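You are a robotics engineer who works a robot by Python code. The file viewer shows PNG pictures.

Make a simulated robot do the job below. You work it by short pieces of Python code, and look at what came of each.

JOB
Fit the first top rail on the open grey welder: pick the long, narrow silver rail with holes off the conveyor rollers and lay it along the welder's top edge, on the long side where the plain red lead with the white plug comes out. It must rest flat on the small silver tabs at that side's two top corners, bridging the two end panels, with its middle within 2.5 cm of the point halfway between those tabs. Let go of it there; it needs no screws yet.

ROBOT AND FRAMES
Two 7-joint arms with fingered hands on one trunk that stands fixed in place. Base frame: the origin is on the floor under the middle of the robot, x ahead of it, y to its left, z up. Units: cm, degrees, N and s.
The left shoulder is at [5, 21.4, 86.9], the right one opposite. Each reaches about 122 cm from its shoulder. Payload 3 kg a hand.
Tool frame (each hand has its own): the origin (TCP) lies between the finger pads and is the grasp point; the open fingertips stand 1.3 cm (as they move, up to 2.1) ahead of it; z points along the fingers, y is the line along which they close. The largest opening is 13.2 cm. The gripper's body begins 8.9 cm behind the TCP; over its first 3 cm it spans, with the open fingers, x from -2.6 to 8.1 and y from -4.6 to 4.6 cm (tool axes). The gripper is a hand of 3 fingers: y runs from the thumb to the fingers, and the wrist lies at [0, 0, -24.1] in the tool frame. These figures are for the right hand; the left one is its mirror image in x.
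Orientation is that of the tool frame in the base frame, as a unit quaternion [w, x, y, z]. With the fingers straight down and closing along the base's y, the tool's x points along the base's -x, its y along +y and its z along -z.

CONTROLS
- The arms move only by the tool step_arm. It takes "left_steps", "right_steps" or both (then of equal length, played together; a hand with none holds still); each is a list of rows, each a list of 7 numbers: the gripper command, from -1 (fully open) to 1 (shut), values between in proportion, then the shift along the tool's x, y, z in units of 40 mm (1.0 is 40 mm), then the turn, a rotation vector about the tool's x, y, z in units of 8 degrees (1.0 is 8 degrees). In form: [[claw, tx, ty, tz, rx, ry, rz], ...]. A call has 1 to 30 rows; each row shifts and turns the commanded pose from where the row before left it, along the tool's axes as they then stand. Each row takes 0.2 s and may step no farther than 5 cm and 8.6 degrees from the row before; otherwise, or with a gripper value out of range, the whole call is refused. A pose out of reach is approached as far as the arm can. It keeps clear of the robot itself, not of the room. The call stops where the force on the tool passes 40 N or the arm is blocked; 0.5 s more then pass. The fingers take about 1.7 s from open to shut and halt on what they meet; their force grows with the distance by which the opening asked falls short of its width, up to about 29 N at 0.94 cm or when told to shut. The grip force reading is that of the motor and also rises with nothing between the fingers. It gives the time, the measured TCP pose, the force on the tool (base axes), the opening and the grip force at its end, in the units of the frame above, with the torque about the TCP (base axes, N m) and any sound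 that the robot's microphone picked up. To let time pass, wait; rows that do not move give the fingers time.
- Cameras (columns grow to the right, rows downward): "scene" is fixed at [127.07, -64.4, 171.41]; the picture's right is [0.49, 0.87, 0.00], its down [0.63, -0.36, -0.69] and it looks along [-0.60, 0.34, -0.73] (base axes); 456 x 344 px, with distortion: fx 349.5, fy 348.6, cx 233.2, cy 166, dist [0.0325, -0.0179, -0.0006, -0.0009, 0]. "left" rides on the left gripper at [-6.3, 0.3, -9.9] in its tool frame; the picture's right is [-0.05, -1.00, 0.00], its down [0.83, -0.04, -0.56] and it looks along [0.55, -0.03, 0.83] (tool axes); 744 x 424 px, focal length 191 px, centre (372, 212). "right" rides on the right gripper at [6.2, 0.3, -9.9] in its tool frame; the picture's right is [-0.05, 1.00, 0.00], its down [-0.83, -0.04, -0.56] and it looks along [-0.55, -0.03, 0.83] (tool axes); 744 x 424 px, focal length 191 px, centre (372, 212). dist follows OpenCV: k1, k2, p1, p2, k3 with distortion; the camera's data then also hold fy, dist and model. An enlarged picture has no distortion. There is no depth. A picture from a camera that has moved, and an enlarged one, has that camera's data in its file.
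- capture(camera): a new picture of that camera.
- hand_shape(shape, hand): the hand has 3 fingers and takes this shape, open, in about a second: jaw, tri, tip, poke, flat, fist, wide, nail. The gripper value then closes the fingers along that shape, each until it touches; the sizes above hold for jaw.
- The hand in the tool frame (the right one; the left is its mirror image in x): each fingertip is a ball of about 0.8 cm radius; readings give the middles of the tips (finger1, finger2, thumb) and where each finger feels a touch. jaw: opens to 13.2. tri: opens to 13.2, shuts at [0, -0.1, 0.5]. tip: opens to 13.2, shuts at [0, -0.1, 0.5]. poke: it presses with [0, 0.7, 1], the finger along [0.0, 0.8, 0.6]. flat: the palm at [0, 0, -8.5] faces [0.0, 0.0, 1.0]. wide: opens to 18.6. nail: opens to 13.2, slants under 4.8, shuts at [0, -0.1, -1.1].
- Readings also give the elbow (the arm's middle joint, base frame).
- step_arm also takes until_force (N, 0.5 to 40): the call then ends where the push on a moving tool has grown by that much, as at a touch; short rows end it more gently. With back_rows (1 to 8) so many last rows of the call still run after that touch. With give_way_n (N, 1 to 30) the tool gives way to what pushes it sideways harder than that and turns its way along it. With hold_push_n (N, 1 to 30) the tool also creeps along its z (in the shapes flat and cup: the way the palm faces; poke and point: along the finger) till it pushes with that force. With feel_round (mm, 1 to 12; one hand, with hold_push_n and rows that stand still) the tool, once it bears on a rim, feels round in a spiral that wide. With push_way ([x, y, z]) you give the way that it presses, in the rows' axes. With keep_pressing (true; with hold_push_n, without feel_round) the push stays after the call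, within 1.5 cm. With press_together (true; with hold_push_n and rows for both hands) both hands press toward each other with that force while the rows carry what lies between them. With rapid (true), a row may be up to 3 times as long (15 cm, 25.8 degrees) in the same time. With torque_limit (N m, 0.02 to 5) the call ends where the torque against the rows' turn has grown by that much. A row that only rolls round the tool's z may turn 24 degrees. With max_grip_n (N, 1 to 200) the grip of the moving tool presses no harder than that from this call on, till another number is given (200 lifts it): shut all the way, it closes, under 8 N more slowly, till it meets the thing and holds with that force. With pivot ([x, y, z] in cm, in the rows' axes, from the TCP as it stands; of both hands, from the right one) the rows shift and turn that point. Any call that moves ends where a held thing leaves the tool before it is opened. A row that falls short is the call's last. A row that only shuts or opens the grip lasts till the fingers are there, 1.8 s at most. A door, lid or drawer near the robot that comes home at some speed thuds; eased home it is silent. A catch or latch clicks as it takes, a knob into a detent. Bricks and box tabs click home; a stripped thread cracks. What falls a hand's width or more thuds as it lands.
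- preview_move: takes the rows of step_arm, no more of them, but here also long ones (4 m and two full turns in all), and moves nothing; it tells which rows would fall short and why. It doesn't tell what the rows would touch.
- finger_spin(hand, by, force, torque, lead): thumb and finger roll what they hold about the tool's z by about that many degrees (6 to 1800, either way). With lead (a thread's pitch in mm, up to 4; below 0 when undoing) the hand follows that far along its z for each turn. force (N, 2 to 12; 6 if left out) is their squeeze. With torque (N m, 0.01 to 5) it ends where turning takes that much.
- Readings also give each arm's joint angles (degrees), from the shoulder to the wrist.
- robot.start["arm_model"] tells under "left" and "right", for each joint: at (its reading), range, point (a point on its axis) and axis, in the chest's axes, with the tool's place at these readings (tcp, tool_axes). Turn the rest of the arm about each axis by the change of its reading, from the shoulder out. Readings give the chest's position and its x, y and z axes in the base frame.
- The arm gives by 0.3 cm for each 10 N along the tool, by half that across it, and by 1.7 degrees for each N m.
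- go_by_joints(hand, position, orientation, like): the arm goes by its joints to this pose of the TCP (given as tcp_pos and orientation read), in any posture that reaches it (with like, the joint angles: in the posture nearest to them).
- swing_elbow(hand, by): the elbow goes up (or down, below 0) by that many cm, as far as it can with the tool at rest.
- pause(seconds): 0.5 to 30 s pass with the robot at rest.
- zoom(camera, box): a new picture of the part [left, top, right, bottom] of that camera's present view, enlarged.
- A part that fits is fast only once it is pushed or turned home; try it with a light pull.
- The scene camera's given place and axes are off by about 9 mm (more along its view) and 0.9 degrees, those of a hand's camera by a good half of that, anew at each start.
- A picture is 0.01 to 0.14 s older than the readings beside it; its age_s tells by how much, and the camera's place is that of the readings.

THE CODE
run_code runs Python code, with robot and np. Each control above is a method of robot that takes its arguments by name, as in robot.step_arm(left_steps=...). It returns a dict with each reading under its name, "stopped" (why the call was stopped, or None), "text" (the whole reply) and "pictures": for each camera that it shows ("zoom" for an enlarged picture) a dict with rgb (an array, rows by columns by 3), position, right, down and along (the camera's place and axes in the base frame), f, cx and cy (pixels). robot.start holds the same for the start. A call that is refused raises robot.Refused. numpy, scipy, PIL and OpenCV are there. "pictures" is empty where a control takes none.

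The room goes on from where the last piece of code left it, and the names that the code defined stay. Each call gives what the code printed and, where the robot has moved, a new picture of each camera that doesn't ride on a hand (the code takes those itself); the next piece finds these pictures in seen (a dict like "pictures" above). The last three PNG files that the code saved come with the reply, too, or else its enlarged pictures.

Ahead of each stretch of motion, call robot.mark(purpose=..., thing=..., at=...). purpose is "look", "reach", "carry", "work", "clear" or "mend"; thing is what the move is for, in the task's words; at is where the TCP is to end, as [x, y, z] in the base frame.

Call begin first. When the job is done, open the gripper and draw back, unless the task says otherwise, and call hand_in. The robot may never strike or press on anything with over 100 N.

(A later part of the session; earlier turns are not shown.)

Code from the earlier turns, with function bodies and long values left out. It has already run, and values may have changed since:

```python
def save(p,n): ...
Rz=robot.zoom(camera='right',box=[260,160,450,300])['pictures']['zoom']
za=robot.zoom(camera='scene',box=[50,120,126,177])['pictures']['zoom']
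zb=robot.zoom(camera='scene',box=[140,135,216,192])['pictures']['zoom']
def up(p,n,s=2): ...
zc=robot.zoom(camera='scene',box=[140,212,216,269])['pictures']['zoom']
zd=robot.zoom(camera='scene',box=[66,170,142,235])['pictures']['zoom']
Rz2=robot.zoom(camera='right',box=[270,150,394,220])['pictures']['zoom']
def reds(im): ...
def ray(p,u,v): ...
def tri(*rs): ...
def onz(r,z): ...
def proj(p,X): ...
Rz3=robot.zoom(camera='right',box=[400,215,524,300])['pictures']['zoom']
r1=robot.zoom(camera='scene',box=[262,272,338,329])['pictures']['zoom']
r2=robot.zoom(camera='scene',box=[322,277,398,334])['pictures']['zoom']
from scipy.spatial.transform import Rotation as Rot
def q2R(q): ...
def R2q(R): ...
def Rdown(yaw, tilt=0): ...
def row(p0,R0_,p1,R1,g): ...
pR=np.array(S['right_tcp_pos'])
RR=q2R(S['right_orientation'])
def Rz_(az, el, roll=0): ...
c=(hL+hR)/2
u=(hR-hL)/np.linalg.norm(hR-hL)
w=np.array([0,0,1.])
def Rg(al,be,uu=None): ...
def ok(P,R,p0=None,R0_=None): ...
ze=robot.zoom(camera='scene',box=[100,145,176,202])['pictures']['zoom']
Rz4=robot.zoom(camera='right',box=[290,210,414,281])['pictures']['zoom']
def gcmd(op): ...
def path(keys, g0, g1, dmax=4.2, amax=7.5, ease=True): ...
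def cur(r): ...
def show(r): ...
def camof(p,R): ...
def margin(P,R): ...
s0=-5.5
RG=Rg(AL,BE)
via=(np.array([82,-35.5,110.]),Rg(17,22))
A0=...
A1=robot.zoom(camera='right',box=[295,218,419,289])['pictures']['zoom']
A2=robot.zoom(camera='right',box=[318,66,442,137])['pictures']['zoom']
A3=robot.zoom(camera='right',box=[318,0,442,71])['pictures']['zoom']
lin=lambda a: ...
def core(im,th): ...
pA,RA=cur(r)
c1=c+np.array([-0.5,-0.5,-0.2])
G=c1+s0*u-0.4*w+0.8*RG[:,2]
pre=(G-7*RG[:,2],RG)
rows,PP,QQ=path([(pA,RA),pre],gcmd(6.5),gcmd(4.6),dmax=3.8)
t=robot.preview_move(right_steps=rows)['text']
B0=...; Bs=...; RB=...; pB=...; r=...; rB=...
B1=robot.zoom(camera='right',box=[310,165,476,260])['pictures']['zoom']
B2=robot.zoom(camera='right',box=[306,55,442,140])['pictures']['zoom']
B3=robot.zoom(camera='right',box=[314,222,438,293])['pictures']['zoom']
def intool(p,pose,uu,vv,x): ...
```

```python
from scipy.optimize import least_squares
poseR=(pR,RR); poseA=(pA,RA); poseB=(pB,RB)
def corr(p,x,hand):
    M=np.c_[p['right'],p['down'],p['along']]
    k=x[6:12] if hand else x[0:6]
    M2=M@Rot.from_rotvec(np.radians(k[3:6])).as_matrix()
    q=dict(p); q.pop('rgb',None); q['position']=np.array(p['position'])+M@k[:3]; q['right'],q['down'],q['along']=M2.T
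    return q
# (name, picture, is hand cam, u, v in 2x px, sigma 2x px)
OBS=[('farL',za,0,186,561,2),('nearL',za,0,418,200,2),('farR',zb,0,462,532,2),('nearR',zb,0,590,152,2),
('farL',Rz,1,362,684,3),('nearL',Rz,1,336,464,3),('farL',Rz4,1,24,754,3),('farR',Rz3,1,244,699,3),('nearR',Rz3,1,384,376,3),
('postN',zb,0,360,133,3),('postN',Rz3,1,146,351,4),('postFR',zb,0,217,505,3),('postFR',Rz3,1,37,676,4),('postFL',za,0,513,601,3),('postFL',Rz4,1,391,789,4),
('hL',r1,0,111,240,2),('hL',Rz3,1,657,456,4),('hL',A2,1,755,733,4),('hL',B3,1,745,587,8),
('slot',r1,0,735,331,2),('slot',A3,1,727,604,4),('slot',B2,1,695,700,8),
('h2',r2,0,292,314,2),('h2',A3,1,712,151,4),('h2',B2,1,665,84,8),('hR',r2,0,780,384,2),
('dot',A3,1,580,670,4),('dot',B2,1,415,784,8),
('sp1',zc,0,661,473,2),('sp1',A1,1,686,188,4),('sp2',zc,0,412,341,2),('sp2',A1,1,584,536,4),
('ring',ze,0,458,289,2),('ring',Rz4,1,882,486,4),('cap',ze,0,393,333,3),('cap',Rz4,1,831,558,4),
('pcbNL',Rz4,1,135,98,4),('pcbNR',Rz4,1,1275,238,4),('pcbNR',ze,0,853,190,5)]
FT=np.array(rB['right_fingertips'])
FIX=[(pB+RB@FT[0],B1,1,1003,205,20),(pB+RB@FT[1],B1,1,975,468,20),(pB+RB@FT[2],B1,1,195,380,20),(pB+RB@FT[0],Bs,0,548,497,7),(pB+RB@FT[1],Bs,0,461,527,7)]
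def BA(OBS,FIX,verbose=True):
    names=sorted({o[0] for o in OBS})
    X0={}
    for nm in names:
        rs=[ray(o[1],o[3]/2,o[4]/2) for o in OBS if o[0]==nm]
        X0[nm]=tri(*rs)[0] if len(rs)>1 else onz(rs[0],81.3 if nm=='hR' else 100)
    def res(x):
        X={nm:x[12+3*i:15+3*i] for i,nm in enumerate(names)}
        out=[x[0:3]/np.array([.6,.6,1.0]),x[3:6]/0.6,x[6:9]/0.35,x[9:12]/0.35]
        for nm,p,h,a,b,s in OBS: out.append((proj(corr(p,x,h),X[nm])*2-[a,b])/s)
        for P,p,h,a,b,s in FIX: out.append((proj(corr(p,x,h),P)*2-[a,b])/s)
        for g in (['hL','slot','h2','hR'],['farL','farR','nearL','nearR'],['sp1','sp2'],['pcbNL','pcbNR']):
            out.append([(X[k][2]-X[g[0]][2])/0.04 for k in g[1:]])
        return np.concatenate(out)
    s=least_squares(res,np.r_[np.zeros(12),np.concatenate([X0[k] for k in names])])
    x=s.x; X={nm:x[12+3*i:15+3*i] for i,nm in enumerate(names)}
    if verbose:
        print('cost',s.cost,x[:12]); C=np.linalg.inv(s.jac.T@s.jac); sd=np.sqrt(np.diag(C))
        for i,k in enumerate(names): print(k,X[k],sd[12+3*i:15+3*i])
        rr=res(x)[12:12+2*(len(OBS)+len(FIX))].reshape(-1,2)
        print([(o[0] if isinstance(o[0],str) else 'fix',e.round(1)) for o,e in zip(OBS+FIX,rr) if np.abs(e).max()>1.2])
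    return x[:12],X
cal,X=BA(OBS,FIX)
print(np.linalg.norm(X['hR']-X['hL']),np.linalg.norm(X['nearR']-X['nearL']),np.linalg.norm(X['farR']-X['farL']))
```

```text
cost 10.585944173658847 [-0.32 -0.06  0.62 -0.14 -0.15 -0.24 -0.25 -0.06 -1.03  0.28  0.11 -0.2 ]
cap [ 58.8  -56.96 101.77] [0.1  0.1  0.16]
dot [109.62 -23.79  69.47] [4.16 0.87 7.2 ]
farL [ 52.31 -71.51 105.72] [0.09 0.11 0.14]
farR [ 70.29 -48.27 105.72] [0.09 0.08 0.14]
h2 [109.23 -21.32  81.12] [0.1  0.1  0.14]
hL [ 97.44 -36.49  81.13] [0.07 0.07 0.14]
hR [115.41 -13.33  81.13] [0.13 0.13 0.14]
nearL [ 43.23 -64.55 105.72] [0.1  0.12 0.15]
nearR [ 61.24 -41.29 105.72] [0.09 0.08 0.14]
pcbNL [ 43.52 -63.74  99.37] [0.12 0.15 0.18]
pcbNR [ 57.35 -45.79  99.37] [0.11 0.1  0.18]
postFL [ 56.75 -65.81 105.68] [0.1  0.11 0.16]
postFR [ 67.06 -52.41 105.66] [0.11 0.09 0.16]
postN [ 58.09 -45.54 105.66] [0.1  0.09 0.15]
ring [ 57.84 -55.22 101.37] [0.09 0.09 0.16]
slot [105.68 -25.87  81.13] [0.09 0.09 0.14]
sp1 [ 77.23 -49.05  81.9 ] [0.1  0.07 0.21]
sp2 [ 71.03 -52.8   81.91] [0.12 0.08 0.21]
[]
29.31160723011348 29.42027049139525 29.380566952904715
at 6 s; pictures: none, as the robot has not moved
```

```python
cal2,X2=BA(OBS,[],verbose=False); print(cal2,X2['hL'],X2['slot'],X2['nearL'],X2['nearR'])
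c=(X['hL']+X['hR'])/2; u=X['hR']-X['hL']; u[2]=0; u/=np.linalg.norm(u); n=np.cross(u,w); print(c,u,np.degrees(np.arctan2(u[1],u[0])))
def rel(P): d=np.array(P)-c; return np.array([d@u,d@n,d[2]])
cB3=corr(B3,cal,1)
for nm,a,b in [('endN',665,706),('endF',833,664),('flN',642,470),('flF',831,436)]: print(nm,rel(onz(ray(cB3,a/2,b/2),c[2])))
o,d=ray(cB3,588/2,450/2); 
for nn in (-0.85,-0.9,-0.95): t=(nn-(o-c)@n)/(d@n); print('flange bottom',rel(o+t*d))
T=(X['nearL']+X['nearR'])/2; uT=X['nearR']-X['nearL']; uT[2]=0; uT/=np.linalg.norm(uT); nT=np.cross(uT,w); print(T,np.degrees(np.arctan2(uT[1],uT[0])))
for al,be in [(0,60),(10,60),(0,70),(10,70),(15,75),(15,85)]:
    Rp=Rg(al,be); Rq=Rg(al,be,uT); P=c-2.5*u-0.6*w; Q=T-2.5*uT-0.4*w
    t1=robot.preview_move(right_steps=[row(pB,RB,P,Rp,0)])['text'].split('\n')[0]
    t2=robot.preview_move(right_steps=[row(pB,RB,P,Rp,0),row(P,Rp,P+np.array([-20,-3,30]),Rp,0),row(P+np.array([-20,-3,30]),Rp,Q+6*w,Rq,0),row(Q+6*w,Rq,Q,Rq,0)])['text'].split('\n')[0]
    print(al,be,t1,'|',t2, 'wrist',P-24.1*Rp[:,2],Q-24.1*Rq[:,2])
fr=robot.zoom(camera='scene',box=[225,140,395,270])['pictures']['zoom']; up(fr,'fr.png')
```

```text
[-0.53  0.08  0.6  -0.3   0.03 -0.17 -0.18 -0.11 -0.67  0.44  0.1  -0.04] [ 97.72 -36.59  80.73] [106.03 -25.95  80.73] [ 43.3  -64.54 105.27] [ 61.38 -41.29 105.28]
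[106.43 -24.91  81.13] [0.61 0.79 0.  ] 52.179234511048875
endN [-15.34  -0.72   0.  ]
endF [-15.34   0.77   0.  ]
flN [-13.57  -0.83   0.  ]
flF [-13.58   0.85   0.  ]
flange bottom [-13.57  -0.85  -0.84]
flange bottom [-13.54  -0.9   -0.74]
flange bottom [-13.52  -0.95  -0.64]
[ 52.24 -52.92 105.72] 52.261071746647076
0 60 every row is in reach | right hand would fall short: row 4 (row 4: joint 4 at its end (1 is at the shoulder); short by 1.7 cm and 0.0 degrees; no clear posture reaches the last pose from here; it does with the tool turned by [9.0, 12.0, 0.0] degrees about the base axes) wrist [ 88.41 -14.09  92.58] [ 34.2  -42.12 117.37]
10 60 every row is in reach | right hand would fall short: row 4 (row 4: joint 4, 5 at its end (1 is at the shoulder); short by 1.1 cm and 0.0 degrees; no clear posture reaches the last pose from here; it does with the tool turned by [7.0, 13.0, 1.0] degrees about the base axes) wrist [ 86.09 -17.59  92.4 ] [ 31.89 -45.63 117.19]
0 70 every row is in reach | right hand would fall short: row 3, 4 (row 3: joint 4 at its end (1 is at the shoulder); short by 7.8 cm and 0.0 degrees; no clear posture reaches the last pose from here; it does with the tool turned by [9.0, 12.0, 0.0] degrees about the base axes) wrist [ 87.   -13.    88.77] [ 32.8  -41.04 113.56]
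10 70 every row is in reach | right hand would fall short: row 3, 4 (row 3: joint 4, 5 at its end (1 is at the shoulder); short by 9.4 cm and 0.0 degrees; no clear posture reaches the last pose from here; it does with the tool turned by [7.0, 13.0, 1.0] degrees about the base axes) wrist [ 84.71 -16.52  88.65] [ 30.51 -44.56 113.44]
15 75 every row is in reach | right hand would fall short: row 2, 3, 4 (row 2: the arm would meet the other arm; short by 8.8 cm and 0.0 degrees; no clear posture reaches the last pose from here; it does with the tool turned by [6.0, 14.0, 1.0] degrees about the base axes) wrist [ 83.31 -18.03  86.56] [ 29.11 -46.07 111.34]
15 85 every row is in reach | right hand would fall short: row 3, 4 (row 3: joint 4 at its end (1 is at the shoulder); short by 21.8 cm and 0.0 degrees; no clear posture reaches the last pose from here; it does with the tool turned by [12.0, 28.0, 1.0] degrees about the base axes) wrist [ 82.75 -17.59  82.56] [ 28.55 -45.64 107.35]
at 6 s; pictures: scene, fr.png
```

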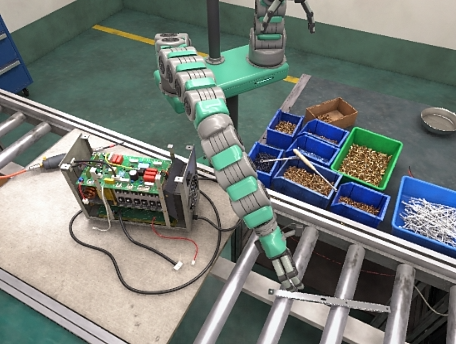

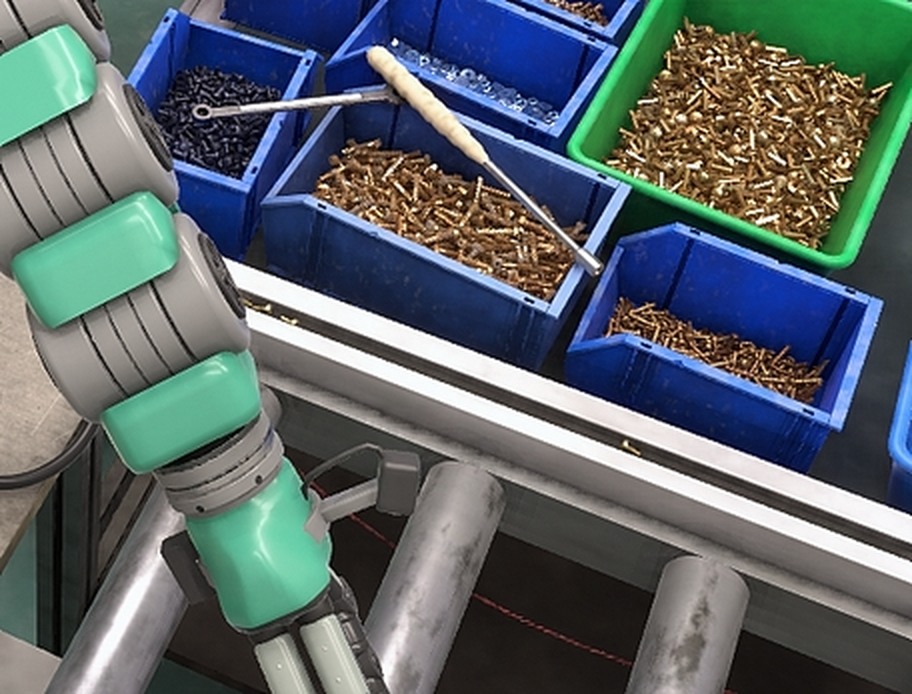

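```python
from scipy.optimize import minimize
HW,HD=0.85,0.41
def contacts(al,be,z0,sl=27):
    # rail frame (u,n,w), origin at rail section centre; rail centre sits at tool z=z0
    Rl=np.c_[u,n,w].T@Rg(al,be); out=[]
    for x,sg,zt in ((1.2,1,0.5),(-1.2,1,0.5),(0,-1,0.4)):
        ts=np.linspace(0,2.4,49)
        def dist(y):
            P=np.c_[np.full(49,x),sg*(y+ts*np.sin(np.radians(sl))),zt-z0-ts*np.cos(np.radians(sl))]@Rl.T
            Q=P.copy(); Q[:,1]=Q[:,1].clip(-HW,HW); Q[:,2]=Q[:,2].clip(-HD,HD)
            D=np.linalg.norm(P-Q,axis=1); i=D.argmin(); return D[i],P[i],Q[i]
        y=3.
        while y>0 and dist(y)[0]>0.8: y-=max(0.005,(dist(y)[0]-0.8)*0.7)
        D,P,Q=dist(y); out.append((Q,(Q-P)/D,y))
    return out,Rl
def need(al,be,z0,s0=-6,F=25,W=0.7):
    cs,Rl=contacts(al,be,z0)
    if min(k[2] for k in cs)<0.6: return 99
    A=np.zeros((7,9)); b=np.zeros(7)
    for i,(Q,N,y) in enumerate(cs):
        A[:3,3*i:3*i+3]=np.eye(3); A[3:6,3*i:3*i+3]=np.array([[0,-Q[2],Q[1]],[Q[2],0,-Q[0]],[-Q[1],Q[0],0]])
    b[:3]=[0,0,W]; b[3:6]=np.cross([-s0,0,0],[0,0,W]); A[6,6:9]=Rl[:,1]; b[6]=F
    A=np.r_[A,[np.r_[Rl[:,1],-Rl[:,1],0,0,0]]]; b=np.r_[b,0]
    f0=np.linalg.lstsq(A,b,rcond=None)[0]; Nn=np.linalg.svd(A)[2][-1]
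    best=99
    for t in np.linspace(-15,15,61):
        f=(f0+t*Nn).reshape(3,3); a=max(np.degrees(np.arccos(np.clip(f[i]@cs[i][1]/np.linalg.norm(f[i]),-1,1))) for i in range(3)); best=min(best,a)
    return round(best)
zs=[-0.6,-0.4,-0.2,0,0.2,0.4,0.6]
print(zs)
for al,be in [(0,0),(0,20),(10,15),(10,38),(15,34),(20,30),(25,27),(30,24),(34,31),(35,22)]:
    print((al,be),[need(al,be,z) for z in zs],[round(k[2],2) for k in contacts(al,be,0)[0]])
pR_,RR_=pR,RR
def ok(P,R):
    t=robot.preview_move(right_steps=[row(pB,RB,P,R,0)])['text'].split('\n')[0]
    return 0. if 'every row' in t else 1.
for al,be in [(10,38),(15,34),(20,30),(25,27),(30,24),(35,22)]:
    print((al,be),margin(c-6.2*u-0.41*w,Rg(al,be)))
```

```text
[-0.6, -0.4, -0.2, 0, 0.2, 0.4, 0.6]
(0, 0) [35, 34, 29, 13, 12, 12, 12] [np.float64(1.64), np.float64(1.64), np.float64(1.65)]
(0, 20) [47, 43, 38, 26, 29, 26, 26] [np.float64(1.57), np.float64(1.57), np.float64(1.67)]
(10, 15) [42, 38, 36, 19, 24, 28, 27] [np.float64(1.63), np.float64(1.52), np.float64(1.7)]
(10, 38) [38, 40, 38, 40, 38, 43, 59] [np.float64(1.72), np.float64(1.56), np.float64(1.51)]
(15, 34) [36, 37, 35, 37, 32, 42, 59] [np.float64(1.73), np.float64(1.49), np.float64(1.56)]
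(20, 30) [32, 31, 32, 32, 30, 41, 59] [np.float64(1.74), np.float64(1.41), np.float64(1.61)]
(25, 27) [45, 41, 42, 38, 35, 46, 61] [np.float64(1.74), np.float64(1.36), np.float64(1.64)]
(30, 24) [42, 39, 40, 32, 38, 50, 66] [np.float64(1.73), np.float64(1.34), np.float64(1.67)]
(34, 31) [49, 47, 46, 47, 59, 75, 73] [np.float64(1.66), np.float64(1.27), np.float64(1.62)]
(35, 22) [40, 38, 39, 32, 43, 55, 72] [np.float64(1.71), np.float64(1.33), np.float64(1.69)]
(10, 38) 0.6
(15, 34) 0.4
(20, 30) 0.1
(25, 27) -0.3
(30, 24) -0.5
(35, 22) -0.9
at 6 s; pictures: scene
```

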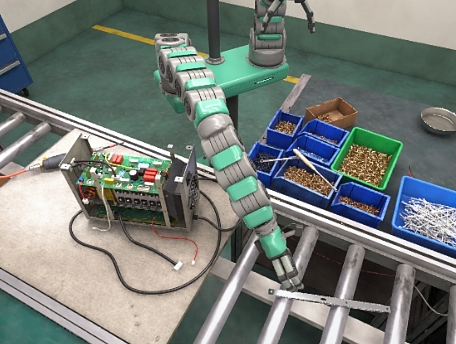

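```python
cr1,cr2=corr(r1,cal,0),corr(r2,cal,0)
zax=c[2]-0.82-2.5
def axis(p,L,Rr):
    Ls=[rel(onz(ray(p,a/2,b/2),zax)) for a,b in L]; Rs=[rel(onz(ray(p,a/2,b/2),zax)) for a,b in Rr]
    M=[(a+b)/2 for a,b in zip(Ls,Rs)]; d=M[1]-M[0]; d/=np.linalg.norm(d)
    return M[0]-d*M[0][1]/d[1],d,np.linalg.norm(np.cross(Ls[0]-Rs[0],d))
ax1=axis(cr1,[(290,0),(0,690)],[(515,0),(248,690)]); ax2=axis(cr2,[(217,0),(15,660)],[(440,0),(262,690)]); print(ax1,ax2)
def handpts(op):
    y=op/2+0.8; P=[]
    for x,sg in ((1.2,1),(-1.2,1),(0,-1)):
        J=np.array([[x,sg*y,0.5],[x,sg*(y+0.95),-1.8],[x,sg*(3.7+0.33*y),-4.5],[x,sg*3.3,-9]]); rr=[.8,1.0,1.2,1.2]
        for i in range(3):
            for t in np.linspace(0,1,5): P.append((J[i]*(1-t)+J[i+1]*t,rr[i]*(1-t)+rr[i+1]*t))
    return P
def clear(p,R,op):
    return [round(min(np.linalg.norm(np.cross(rel(p+R@q)-a[0],a[1]))-2.5-r_ for q,r_ in handpts(op)),2) for a in (ax1,ax2)]
for al,be,s in [(19,32,-6.2),(19,33,-5.8),(20,32,-5.8),(20,33,-5.5)]:
    R=Rg(al,be); G=c+s*u-0.41*w+0.15*R[:,2]
    print(al,be,s,clear(G,R,3.2),margin(G,R),[need(al,be,z) for z in zs])
```

```text
(array([-10.86,   0.  ,  -3.32]), array([-0.31,  0.95,  0.  ]), np.float64(4.759795655510445)) (array([ 3.88,  0.  , -3.32]), array([-0.3 ,  0.95,  0.  ]), np.float64(4.668805899627426))
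19 32 -6.2 [np.float64(0.17), np.float64(5.34)] 0.4 [34, 36, 34, 35, 29, 44, 62]
19 33 -5.8 [np.float64(0.35), np.float64(5.03)] 0.4 [36, 35, 36, 34, 32, 47, 65]
20 32 -5.8 [np.float64(0.38), np.float64(5.01)] 0.4 [34, 35, 34, 35, 31, 46, 64]
20 33 -5.5 [np.float64(0.49), np.float64(4.79)] 0.4 [36, 34, 36, 34, 33, 48, 67]
at 6 s; pictures: scene
```

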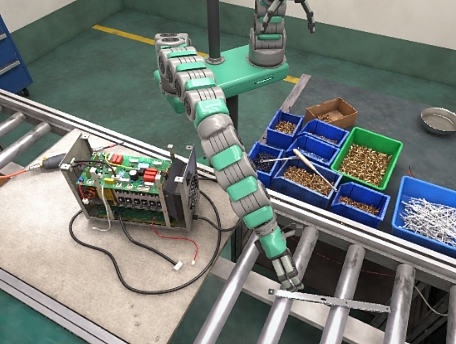

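```python
def integ(p,R,rows):
    p=p.copy();R=R.copy()
    for k in rows:
        p=p+R@(np.array(k[1:4])*4); R=R@Rot.from_rotvec(np.radians(np.array(k[4:7])*8)).as_matrix()
    return p,R
cmd=integ(via[0],via[1],rows); print('cmd',cmd[0],'meas',pB,np.degrees(Rot.from_matrix(cmd[1].T@RB).as_rotvec()))
AL,BE,s0=20,32,-5.8
RG=Rg(AL,BE); G=c+s0*u-0.41*w+0.15*RG[:,2]
rows,PP,QQ=path([cmd,(G-3.2*RG[:,2],Rg(23,32)),(G,RG)],gcmd(4.6),gcmd(3.3),dmax=1.3,amax=4)
print(len(rows),[clear(p,R,4.0)[0] for p,R in zip(PP,QQ)])
t=robot.preview_move(right_steps=rows)['text']; print(t)
if 'every row' in t:
    robot.mark(purpose='reach',thing='the long, narrow silver rail',at=[float(x) for x in G])
    r=robot.step_arm(right_steps=rows,until_force=6); show(r); cmd=(G.copy(),RG.copy())
    pC,RC=cur(r); rC=r; print(G,np.degrees(Rot.from_matrix(RG.T@RC).as_rotvec()))
    C0=robot.capture(camera='right')['pictures']['right']; up(C0,'C0.png')
    C1=robot.zoom(camera='right',box=[290,150,466,250])['pictures']['zoom']; up(C1,'C1.png',2)
    Cs=robot.zoom(camera='scene',box=[266,265,342,322])['pictures']['zoom']; up(Cs,'Cs.png')
```

```text
cmd [ 99.31 -30.74  85.61] meas [ 99.03 -30.67  85.42] [ 0.17 -0.03  0.11]
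7 [np.float64(2.74), np.float64(2.42), np.float64(1.89), np.float64(1.45), np.float64(1.08), np.float64(0.71), np.float64(0.36), np.float64(0.21)]
every row is in reach
right fingertips at the last pose, as now bent (base frame): [[105.7, -30.0, 82.0], [104.6, -32.1, 81.3], [100.9, -27.8, 78.4]]
stopped None
time_s 9.3
right_tcp_pos [102.62, -29.49, 80.5]
right_orientation [0.167, 0.83, 0.46, 0.269]
right_ft_force [-0.1, 0.0, -0.7]
right_moment [0.0, -0.01, -0.04]
right_opening 3.37
right_grasp_force 0.0
right_shape jaw
right_fingertips [[1.19, 2.49, 0.48], [-1.15, 2.48, 0.51], [-0.03, -2.56, 0.38]]
right_joint angles [10.0, 30.7, -3.4, -1.4, 0.1, 19.0, 28.6]
right_elbow [60.42, -26.94, 104.9]
right joints allow a turn about the tool's z of [150.0, -200.0]
[102.96 -29.5   80.6 ] [0.37 0.14 0.08]
at 9 s; pictures: scene, C0.png, C1.png, Cs.png
```

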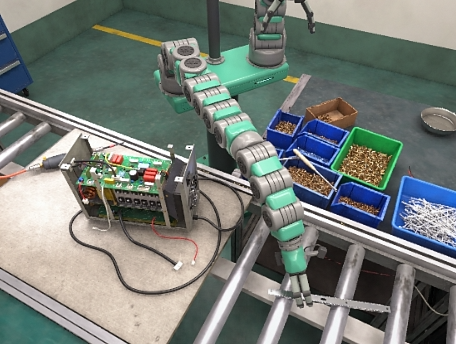

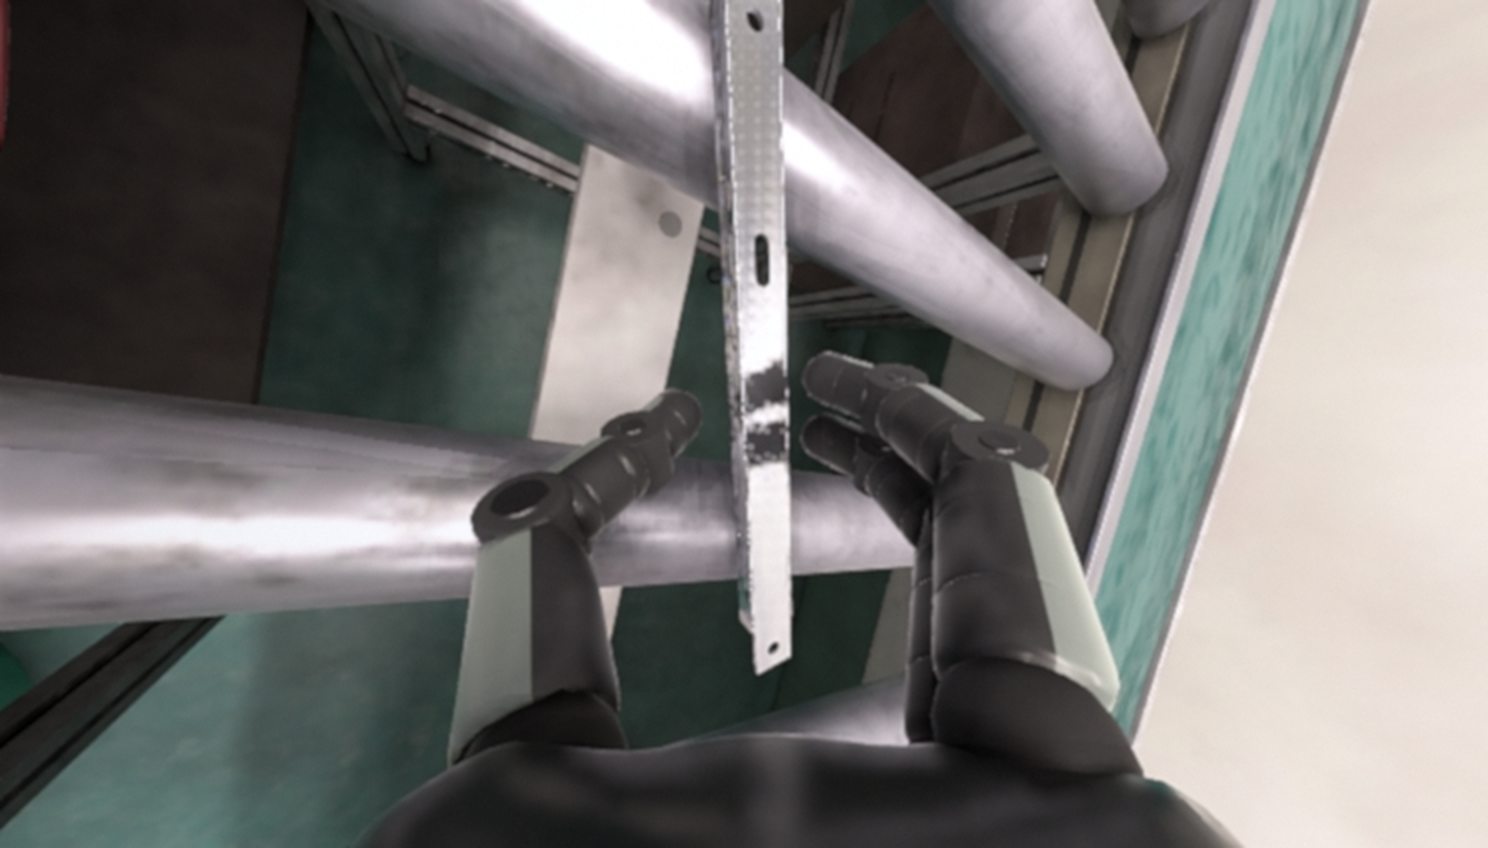

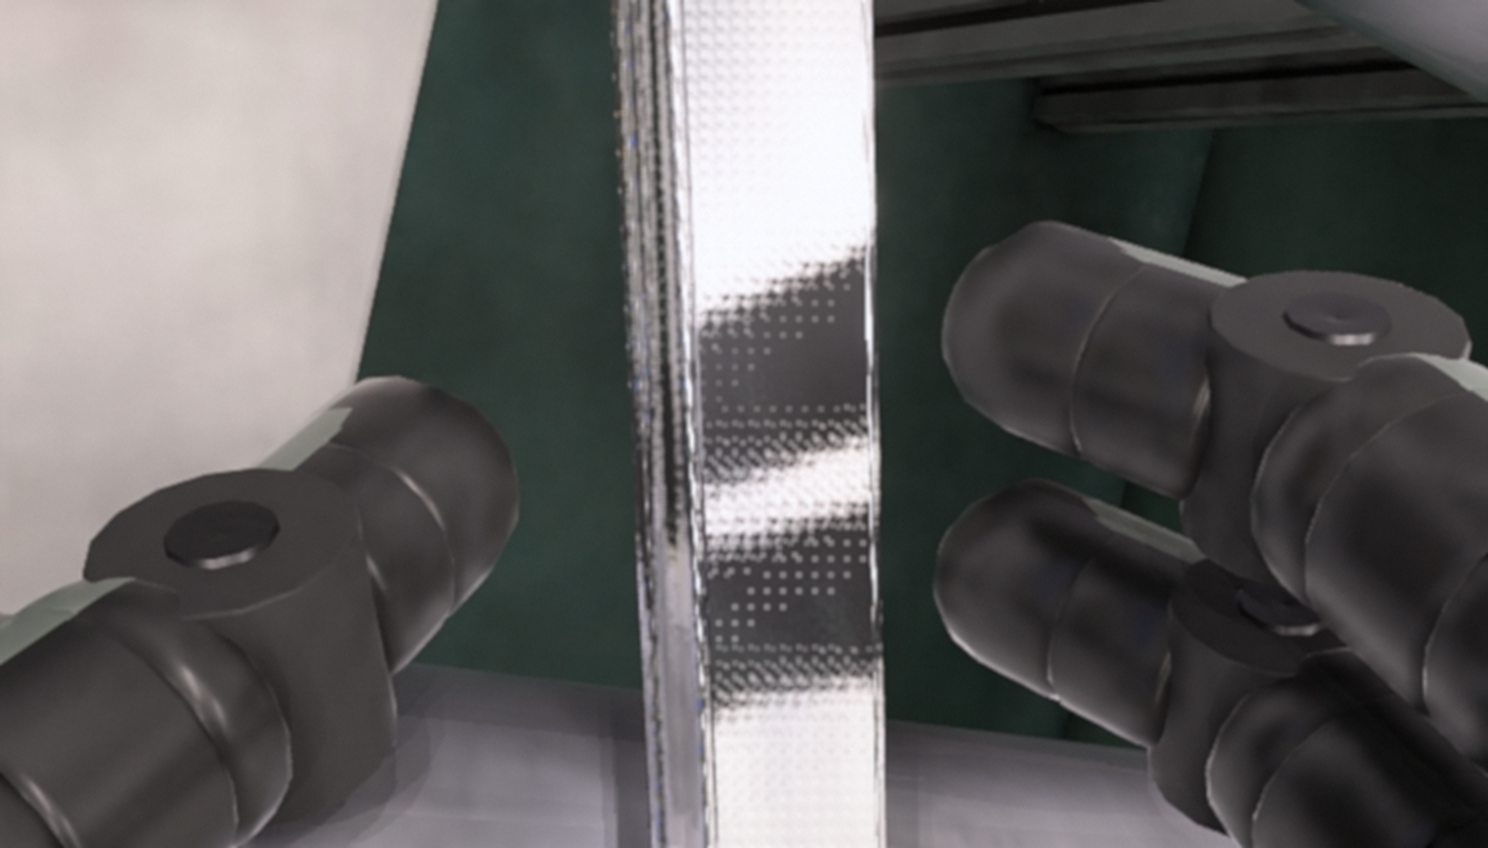

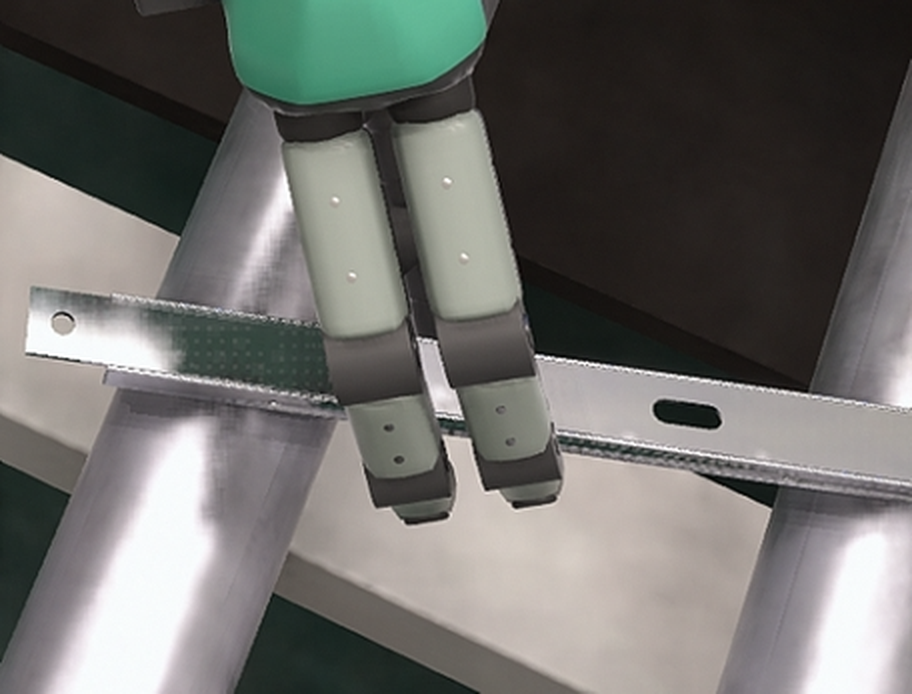

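```python
C2=robot.zoom(camera='right',box=[318,285,442,356])['pictures']['zoom']; up(C2,'C2.png',2)
C3=robot.zoom(camera='right',box=[318,90,442,161])['pictures']['zoom']; up(C3,'C3.png',2)
OBS2=OBS+[('hL',C0,1,773,648,2),('slot',C0,1,762,260,2),('h2',C0,1,755,20,2),('dot',C0,1,670,224,2),('hL',Cs,0,63,322,2),('slot',Cs,0,687,413,2)]
FT=np.array(rC['right_fingertips'])
FIX2=FIX+[(pC+RC@FT[0],C1,1,1042,328,20),(pC+RC@FT[1],C1,1,1018,572,20),(pC+RC@FT[2],C1,1,425,480,20),(pC+RC@FT[0],Cs,0,532,480,7),(pC+RC@FT[1],Cs,0,424,497,7)]
for F in (FIX2,[]):
    cl,XX=BA(OBS2,F,verbose=bool(F))
    a=RC.T@(XX['hL']-0.41*w-pC); b=RC.T@(XX['hR']-0.41*w-pC); t=-a[0]/(b[0]-a[0]); print(cl,'rail at x=0',a+t*(b-a),'s',(t-0.5)*29.3,XX['hL'])
```

```text
cost 16.692219124687295 [-0.32 -0.06  0.62 -0.1  -0.16 -0.31 -0.35  0.01 -1.06  0.35  0.2  -0.24]
cap [ 58.79 -56.97 101.79] [0.09 0.09 0.13]
dot [109.42 -23.77  69.74] [0.39 0.1  0.69]
farL [ 52.32 -71.52 105.75] [0.08 0.1  0.11]
farR [ 70.27 -48.28 105.75] [0.09 0.07 0.11]
h2 [109.17 -21.27  81.16] [0.07 0.07 0.09]
hL [ 97.38 -36.44  81.17] [0.05 0.05 0.09]
hR [115.35 -13.27  81.17] [0.1 0.1 0.1]
nearL [ 43.24 -64.58 105.74] [0.1  0.11 0.12]
nearR [ 61.21 -41.3  105.74] [0.08 0.07 0.11]
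pcbNL [ 43.52 -63.76  99.4 ] [0.11 0.14 0.16]
pcbNR [ 57.33 -45.8   99.4 ] [0.11 0.09 0.15]
postFL [ 56.75 -65.83 105.69] [0.1  0.09 0.13]
postFR [ 67.04 -52.42 105.68] [0.11 0.08 0.13]
postN [ 58.07 -45.56 105.69] [0.1  0.08 0.13]
ring [ 57.83 -55.23 101.4 ] [0.09 0.08 0.13]
slot [105.62 -25.82  81.17] [0.06 0.06 0.09]
sp1 [ 77.2  -49.03  81.93] [0.09 0.06 0.17]
sp2 [ 71.01 -52.78  81.93] [0.1  0.07 0.18]
[('h2', array([ 0.6, -2. ])), ('fix', array([-0.3, -1.2]))]
[-0.32 -0.06  0.62 -0.1  -0.16 -0.31 -0.35  0.01 -1.06  0.35  0.2  -0.24] rail at x=0 [ 0.    0.23 -0.17] s -6.0058064817451475 [ 97.38 -36.44  81.17]
[-0.47  0.12  0.67 -0.26  0.01 -0.17 -0.21 -0.1  -0.69  0.44  0.17 -0.04] rail at x=0 [0.   0.37 0.33] s -5.932253689147372 [ 97.68 -36.58  80.84]
at 9 s; pictures: C2.png, C3.png
```

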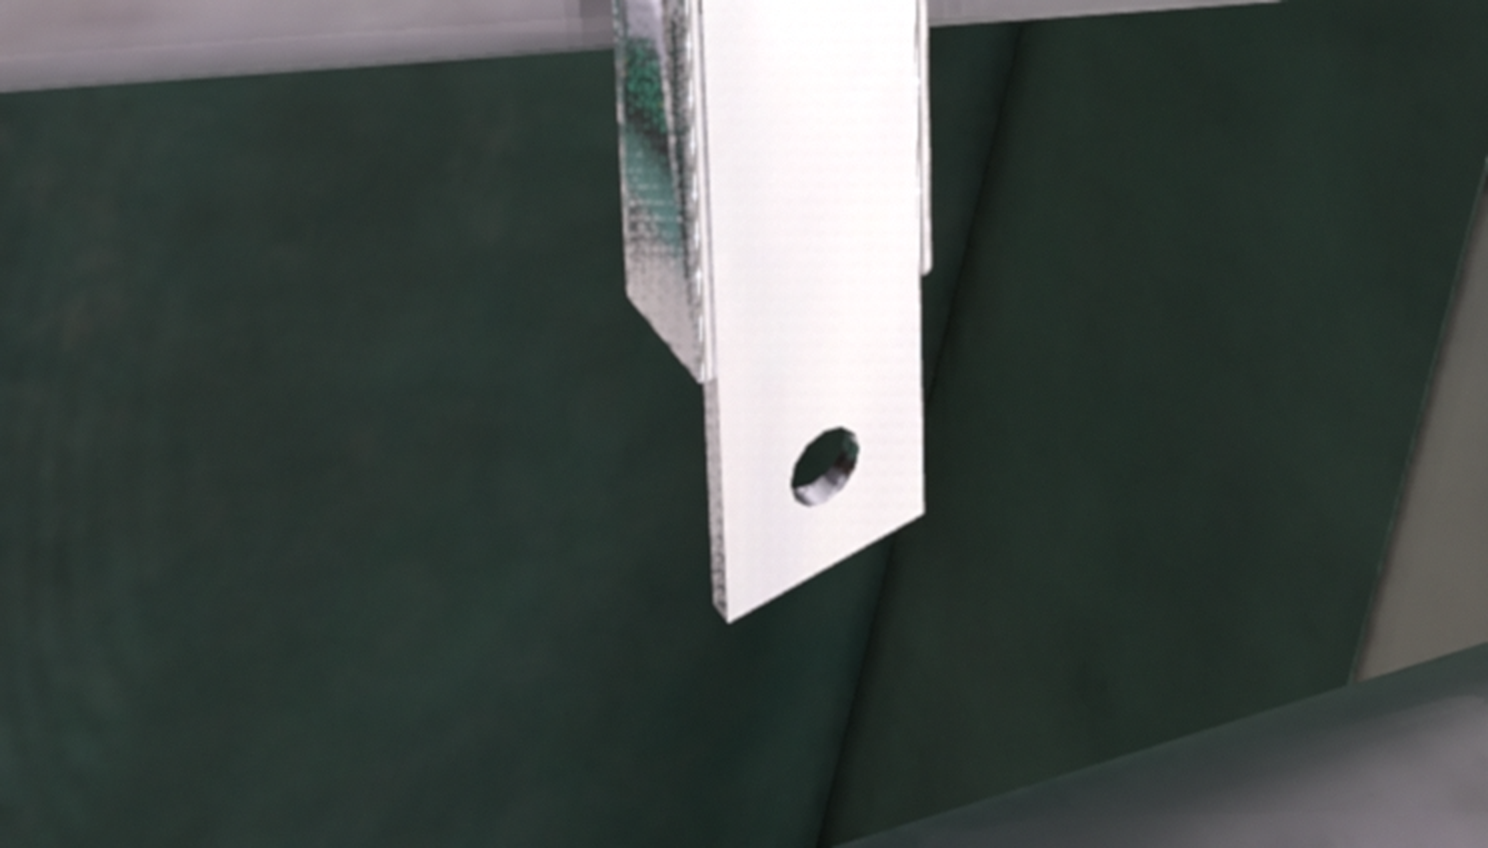

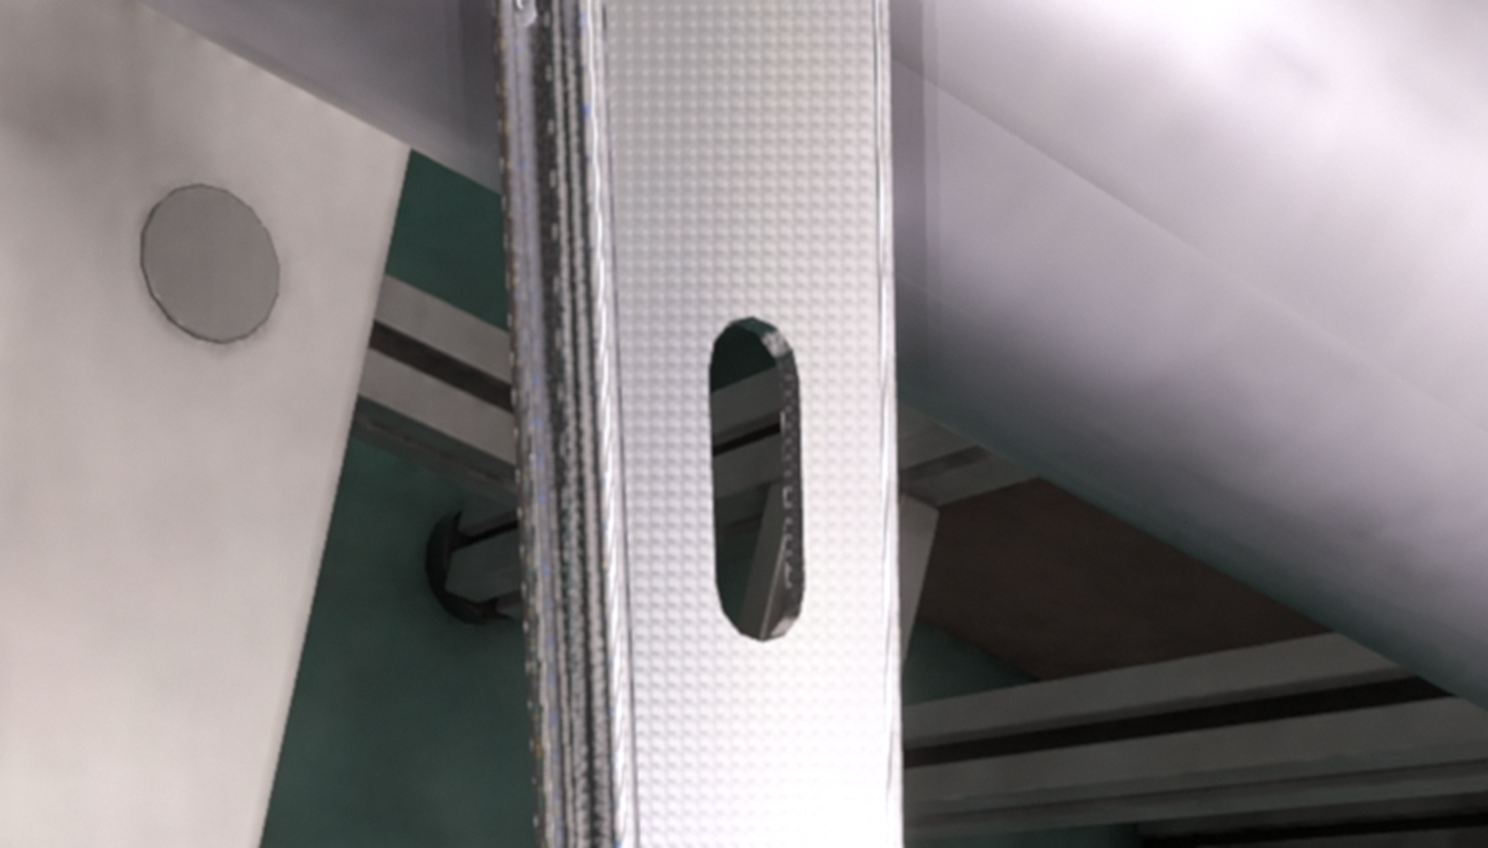

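```python
cal,X=BA(OBS2,FIX2,verbose=False)
rows=[[gcmd(2.7),0,0.25/4,0.1/4,0,0,0],[gcmd(2.2),0,0,0,0,0,0],[gcmd(1.8),0,0,0,0,0,0],[1,0,0,0,0,0,0]]
r=robot.step_arm(right_steps=rows,max_grip_n=18); show(r); cmd=integ(*cmd,rows)
pD,RD=cur(r)
D0=robot.capture(camera='right')['pictures']['right']; up(D0,'D0.png')
D1=robot.zoom(camera='right',box=[290,150,466,250])['pictures']['zoom']; up(D1,'D1.png',2)
Ds=robot.zoom(camera='scene',box=[262,250,402,344])['pictures']['zoom']; up(Ds,'Ds.png')
```

```text
stopped None
time_s 11.2
right_tcp_pos [102.86, -29.6, 80.49]
right_orientation [0.167, 0.83, 0.459, 0.27]
right_ft_force [-0.6, -1.7, -0.1]
right_mean force [0.04, 0.05, 0.01]
right_moment [0.06, -0.06, 0.0]
right_opening 1.31
right_grasp_force 17.6
right_shape jaw
right_fingertips [[1.24, 1.15, 0.43], [-1.2, 0.96, 0.34], [0.03, -0.88, 0.04]]
right_touch [[1.05, 0.69, 0.49], [-0.99, 0.68, -0.2], [-0.03, -0.41, -0.04]]
right_joint angles [7.8, 31.4, -1.8, -2.7, 0.7, 19.9, 27.5]
right_elbow [60.73, -26.71, 104.04]
right joints allow a turn about the tool's z of [140.0, -200.0]
at 11 s; pictures: scene, D0.png, D1.png, Ds.png
```

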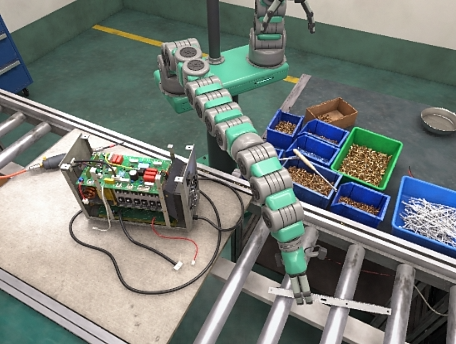

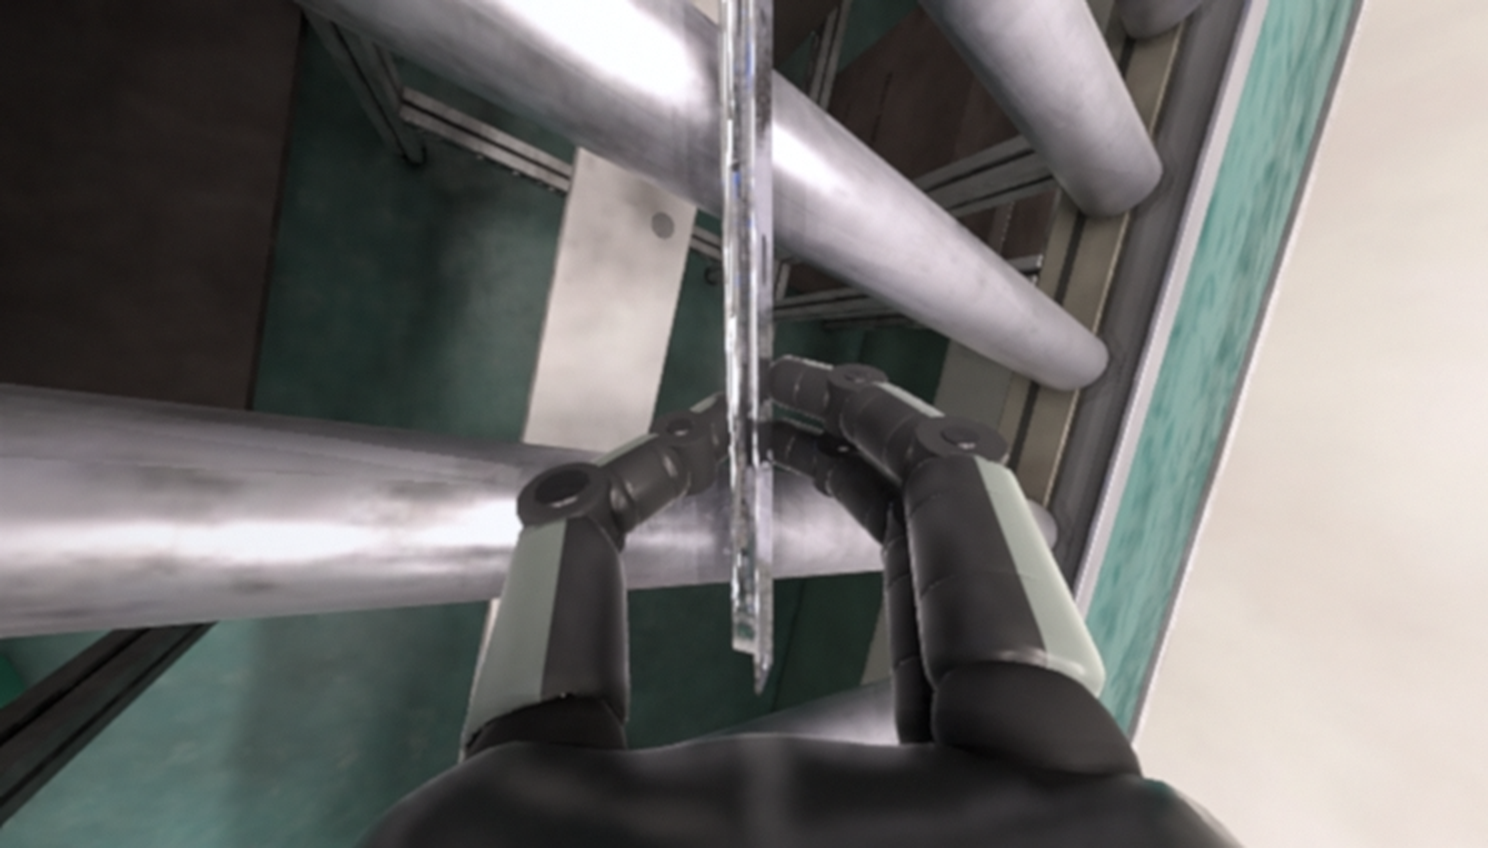

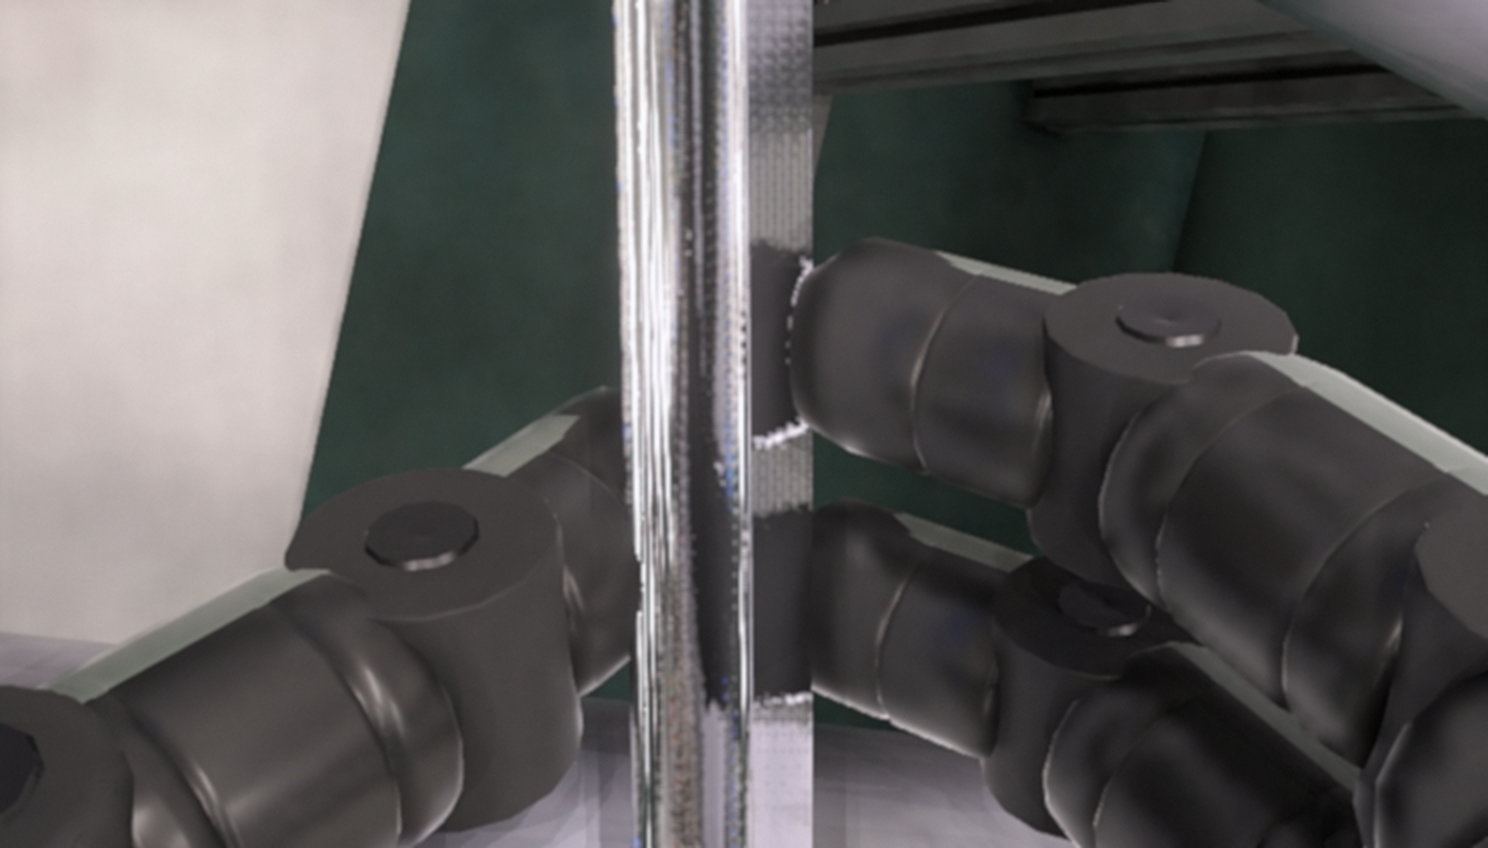

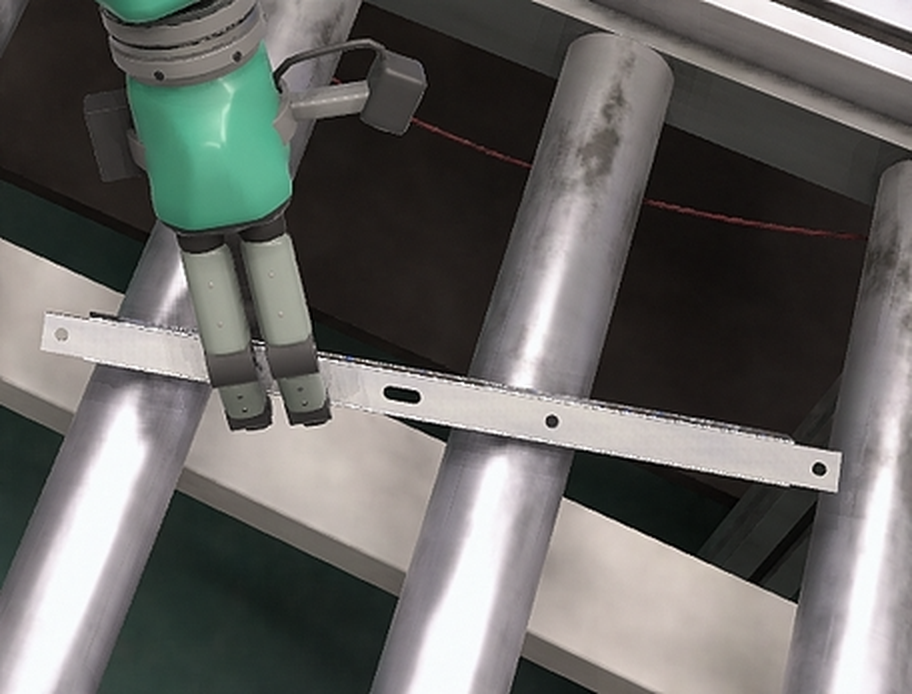

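```python
D2=robot.zoom(camera='right',box=[318,290,442,361])['pictures']['zoom']; up(D2,'D2.png',2)
D3=robot.zoom(camera='right',box=[318,0,442,71])['pictures']['zoom']; up(D3,'D3.png',2)
Ds2=robot.zoom(camera='scene',box=[266,265,342,322])['pictures']['zoom']; up(Ds2,'Ds2.png')
T=(X['nearL']+X['nearR'])/2; uT=X['nearR']-X['nearL']; uT[2]=0; uT/=np.linalg.norm(uT); nT=np.cross(uT,w)
def carry_rows(be,al=20,dz=0):
    Rq=Rg(al,be,uT); Q=T-6*uT-0.2*w+dz*w
    ks=[cmd,(cmd[0]+np.array([-10,0,20]),Rg(20,40)),(np.array([70,-48,118.]),Rg(20,50)),(Q+8*w,Rq),(Q,Rq)]
    return [row(*ks[i],*ks[i+1],1) for i in range(4)]
for be in (58,61,64,67,70,74):
    print(be,robot.preview_move(right_steps=carry_rows(be))['text'].split('\n')[0])
```

```text
58 every row is in reach
61 every row is in reach
64 every row is in reach
67 right hand would fall short: row 4 (row 4: joint 4 at its end (1 is at the shoulder); short by 1.8 cm and 0.0 degrees; no clear posture reaches the last pose from here; it does with the tool turned by [5.0, 14.0, 2.0] degrees about the base axes)
70 right hand would fall short: row 4 (row 4: joint 4 at its end (1 is at the shoulder); short by 4.7 cm and 0.0 degrees; no clear posture reaches the last pose from here; it does with the tool turned by [5.0, 14.0, 2.0] degrees about the base axes)
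74 right hand would fall short: row 4 (row 4: joint 4 at its end (1 is at the shoulder); short by 7.7 cm and 0.0 degrees; no clear posture reaches the last pose from here; it does with the tool turned by [5.0, 14.0, 1.0] degrees about the base axes)
at 11 s; pictures: scene, D2.png, D3.png, Ds2.png
```

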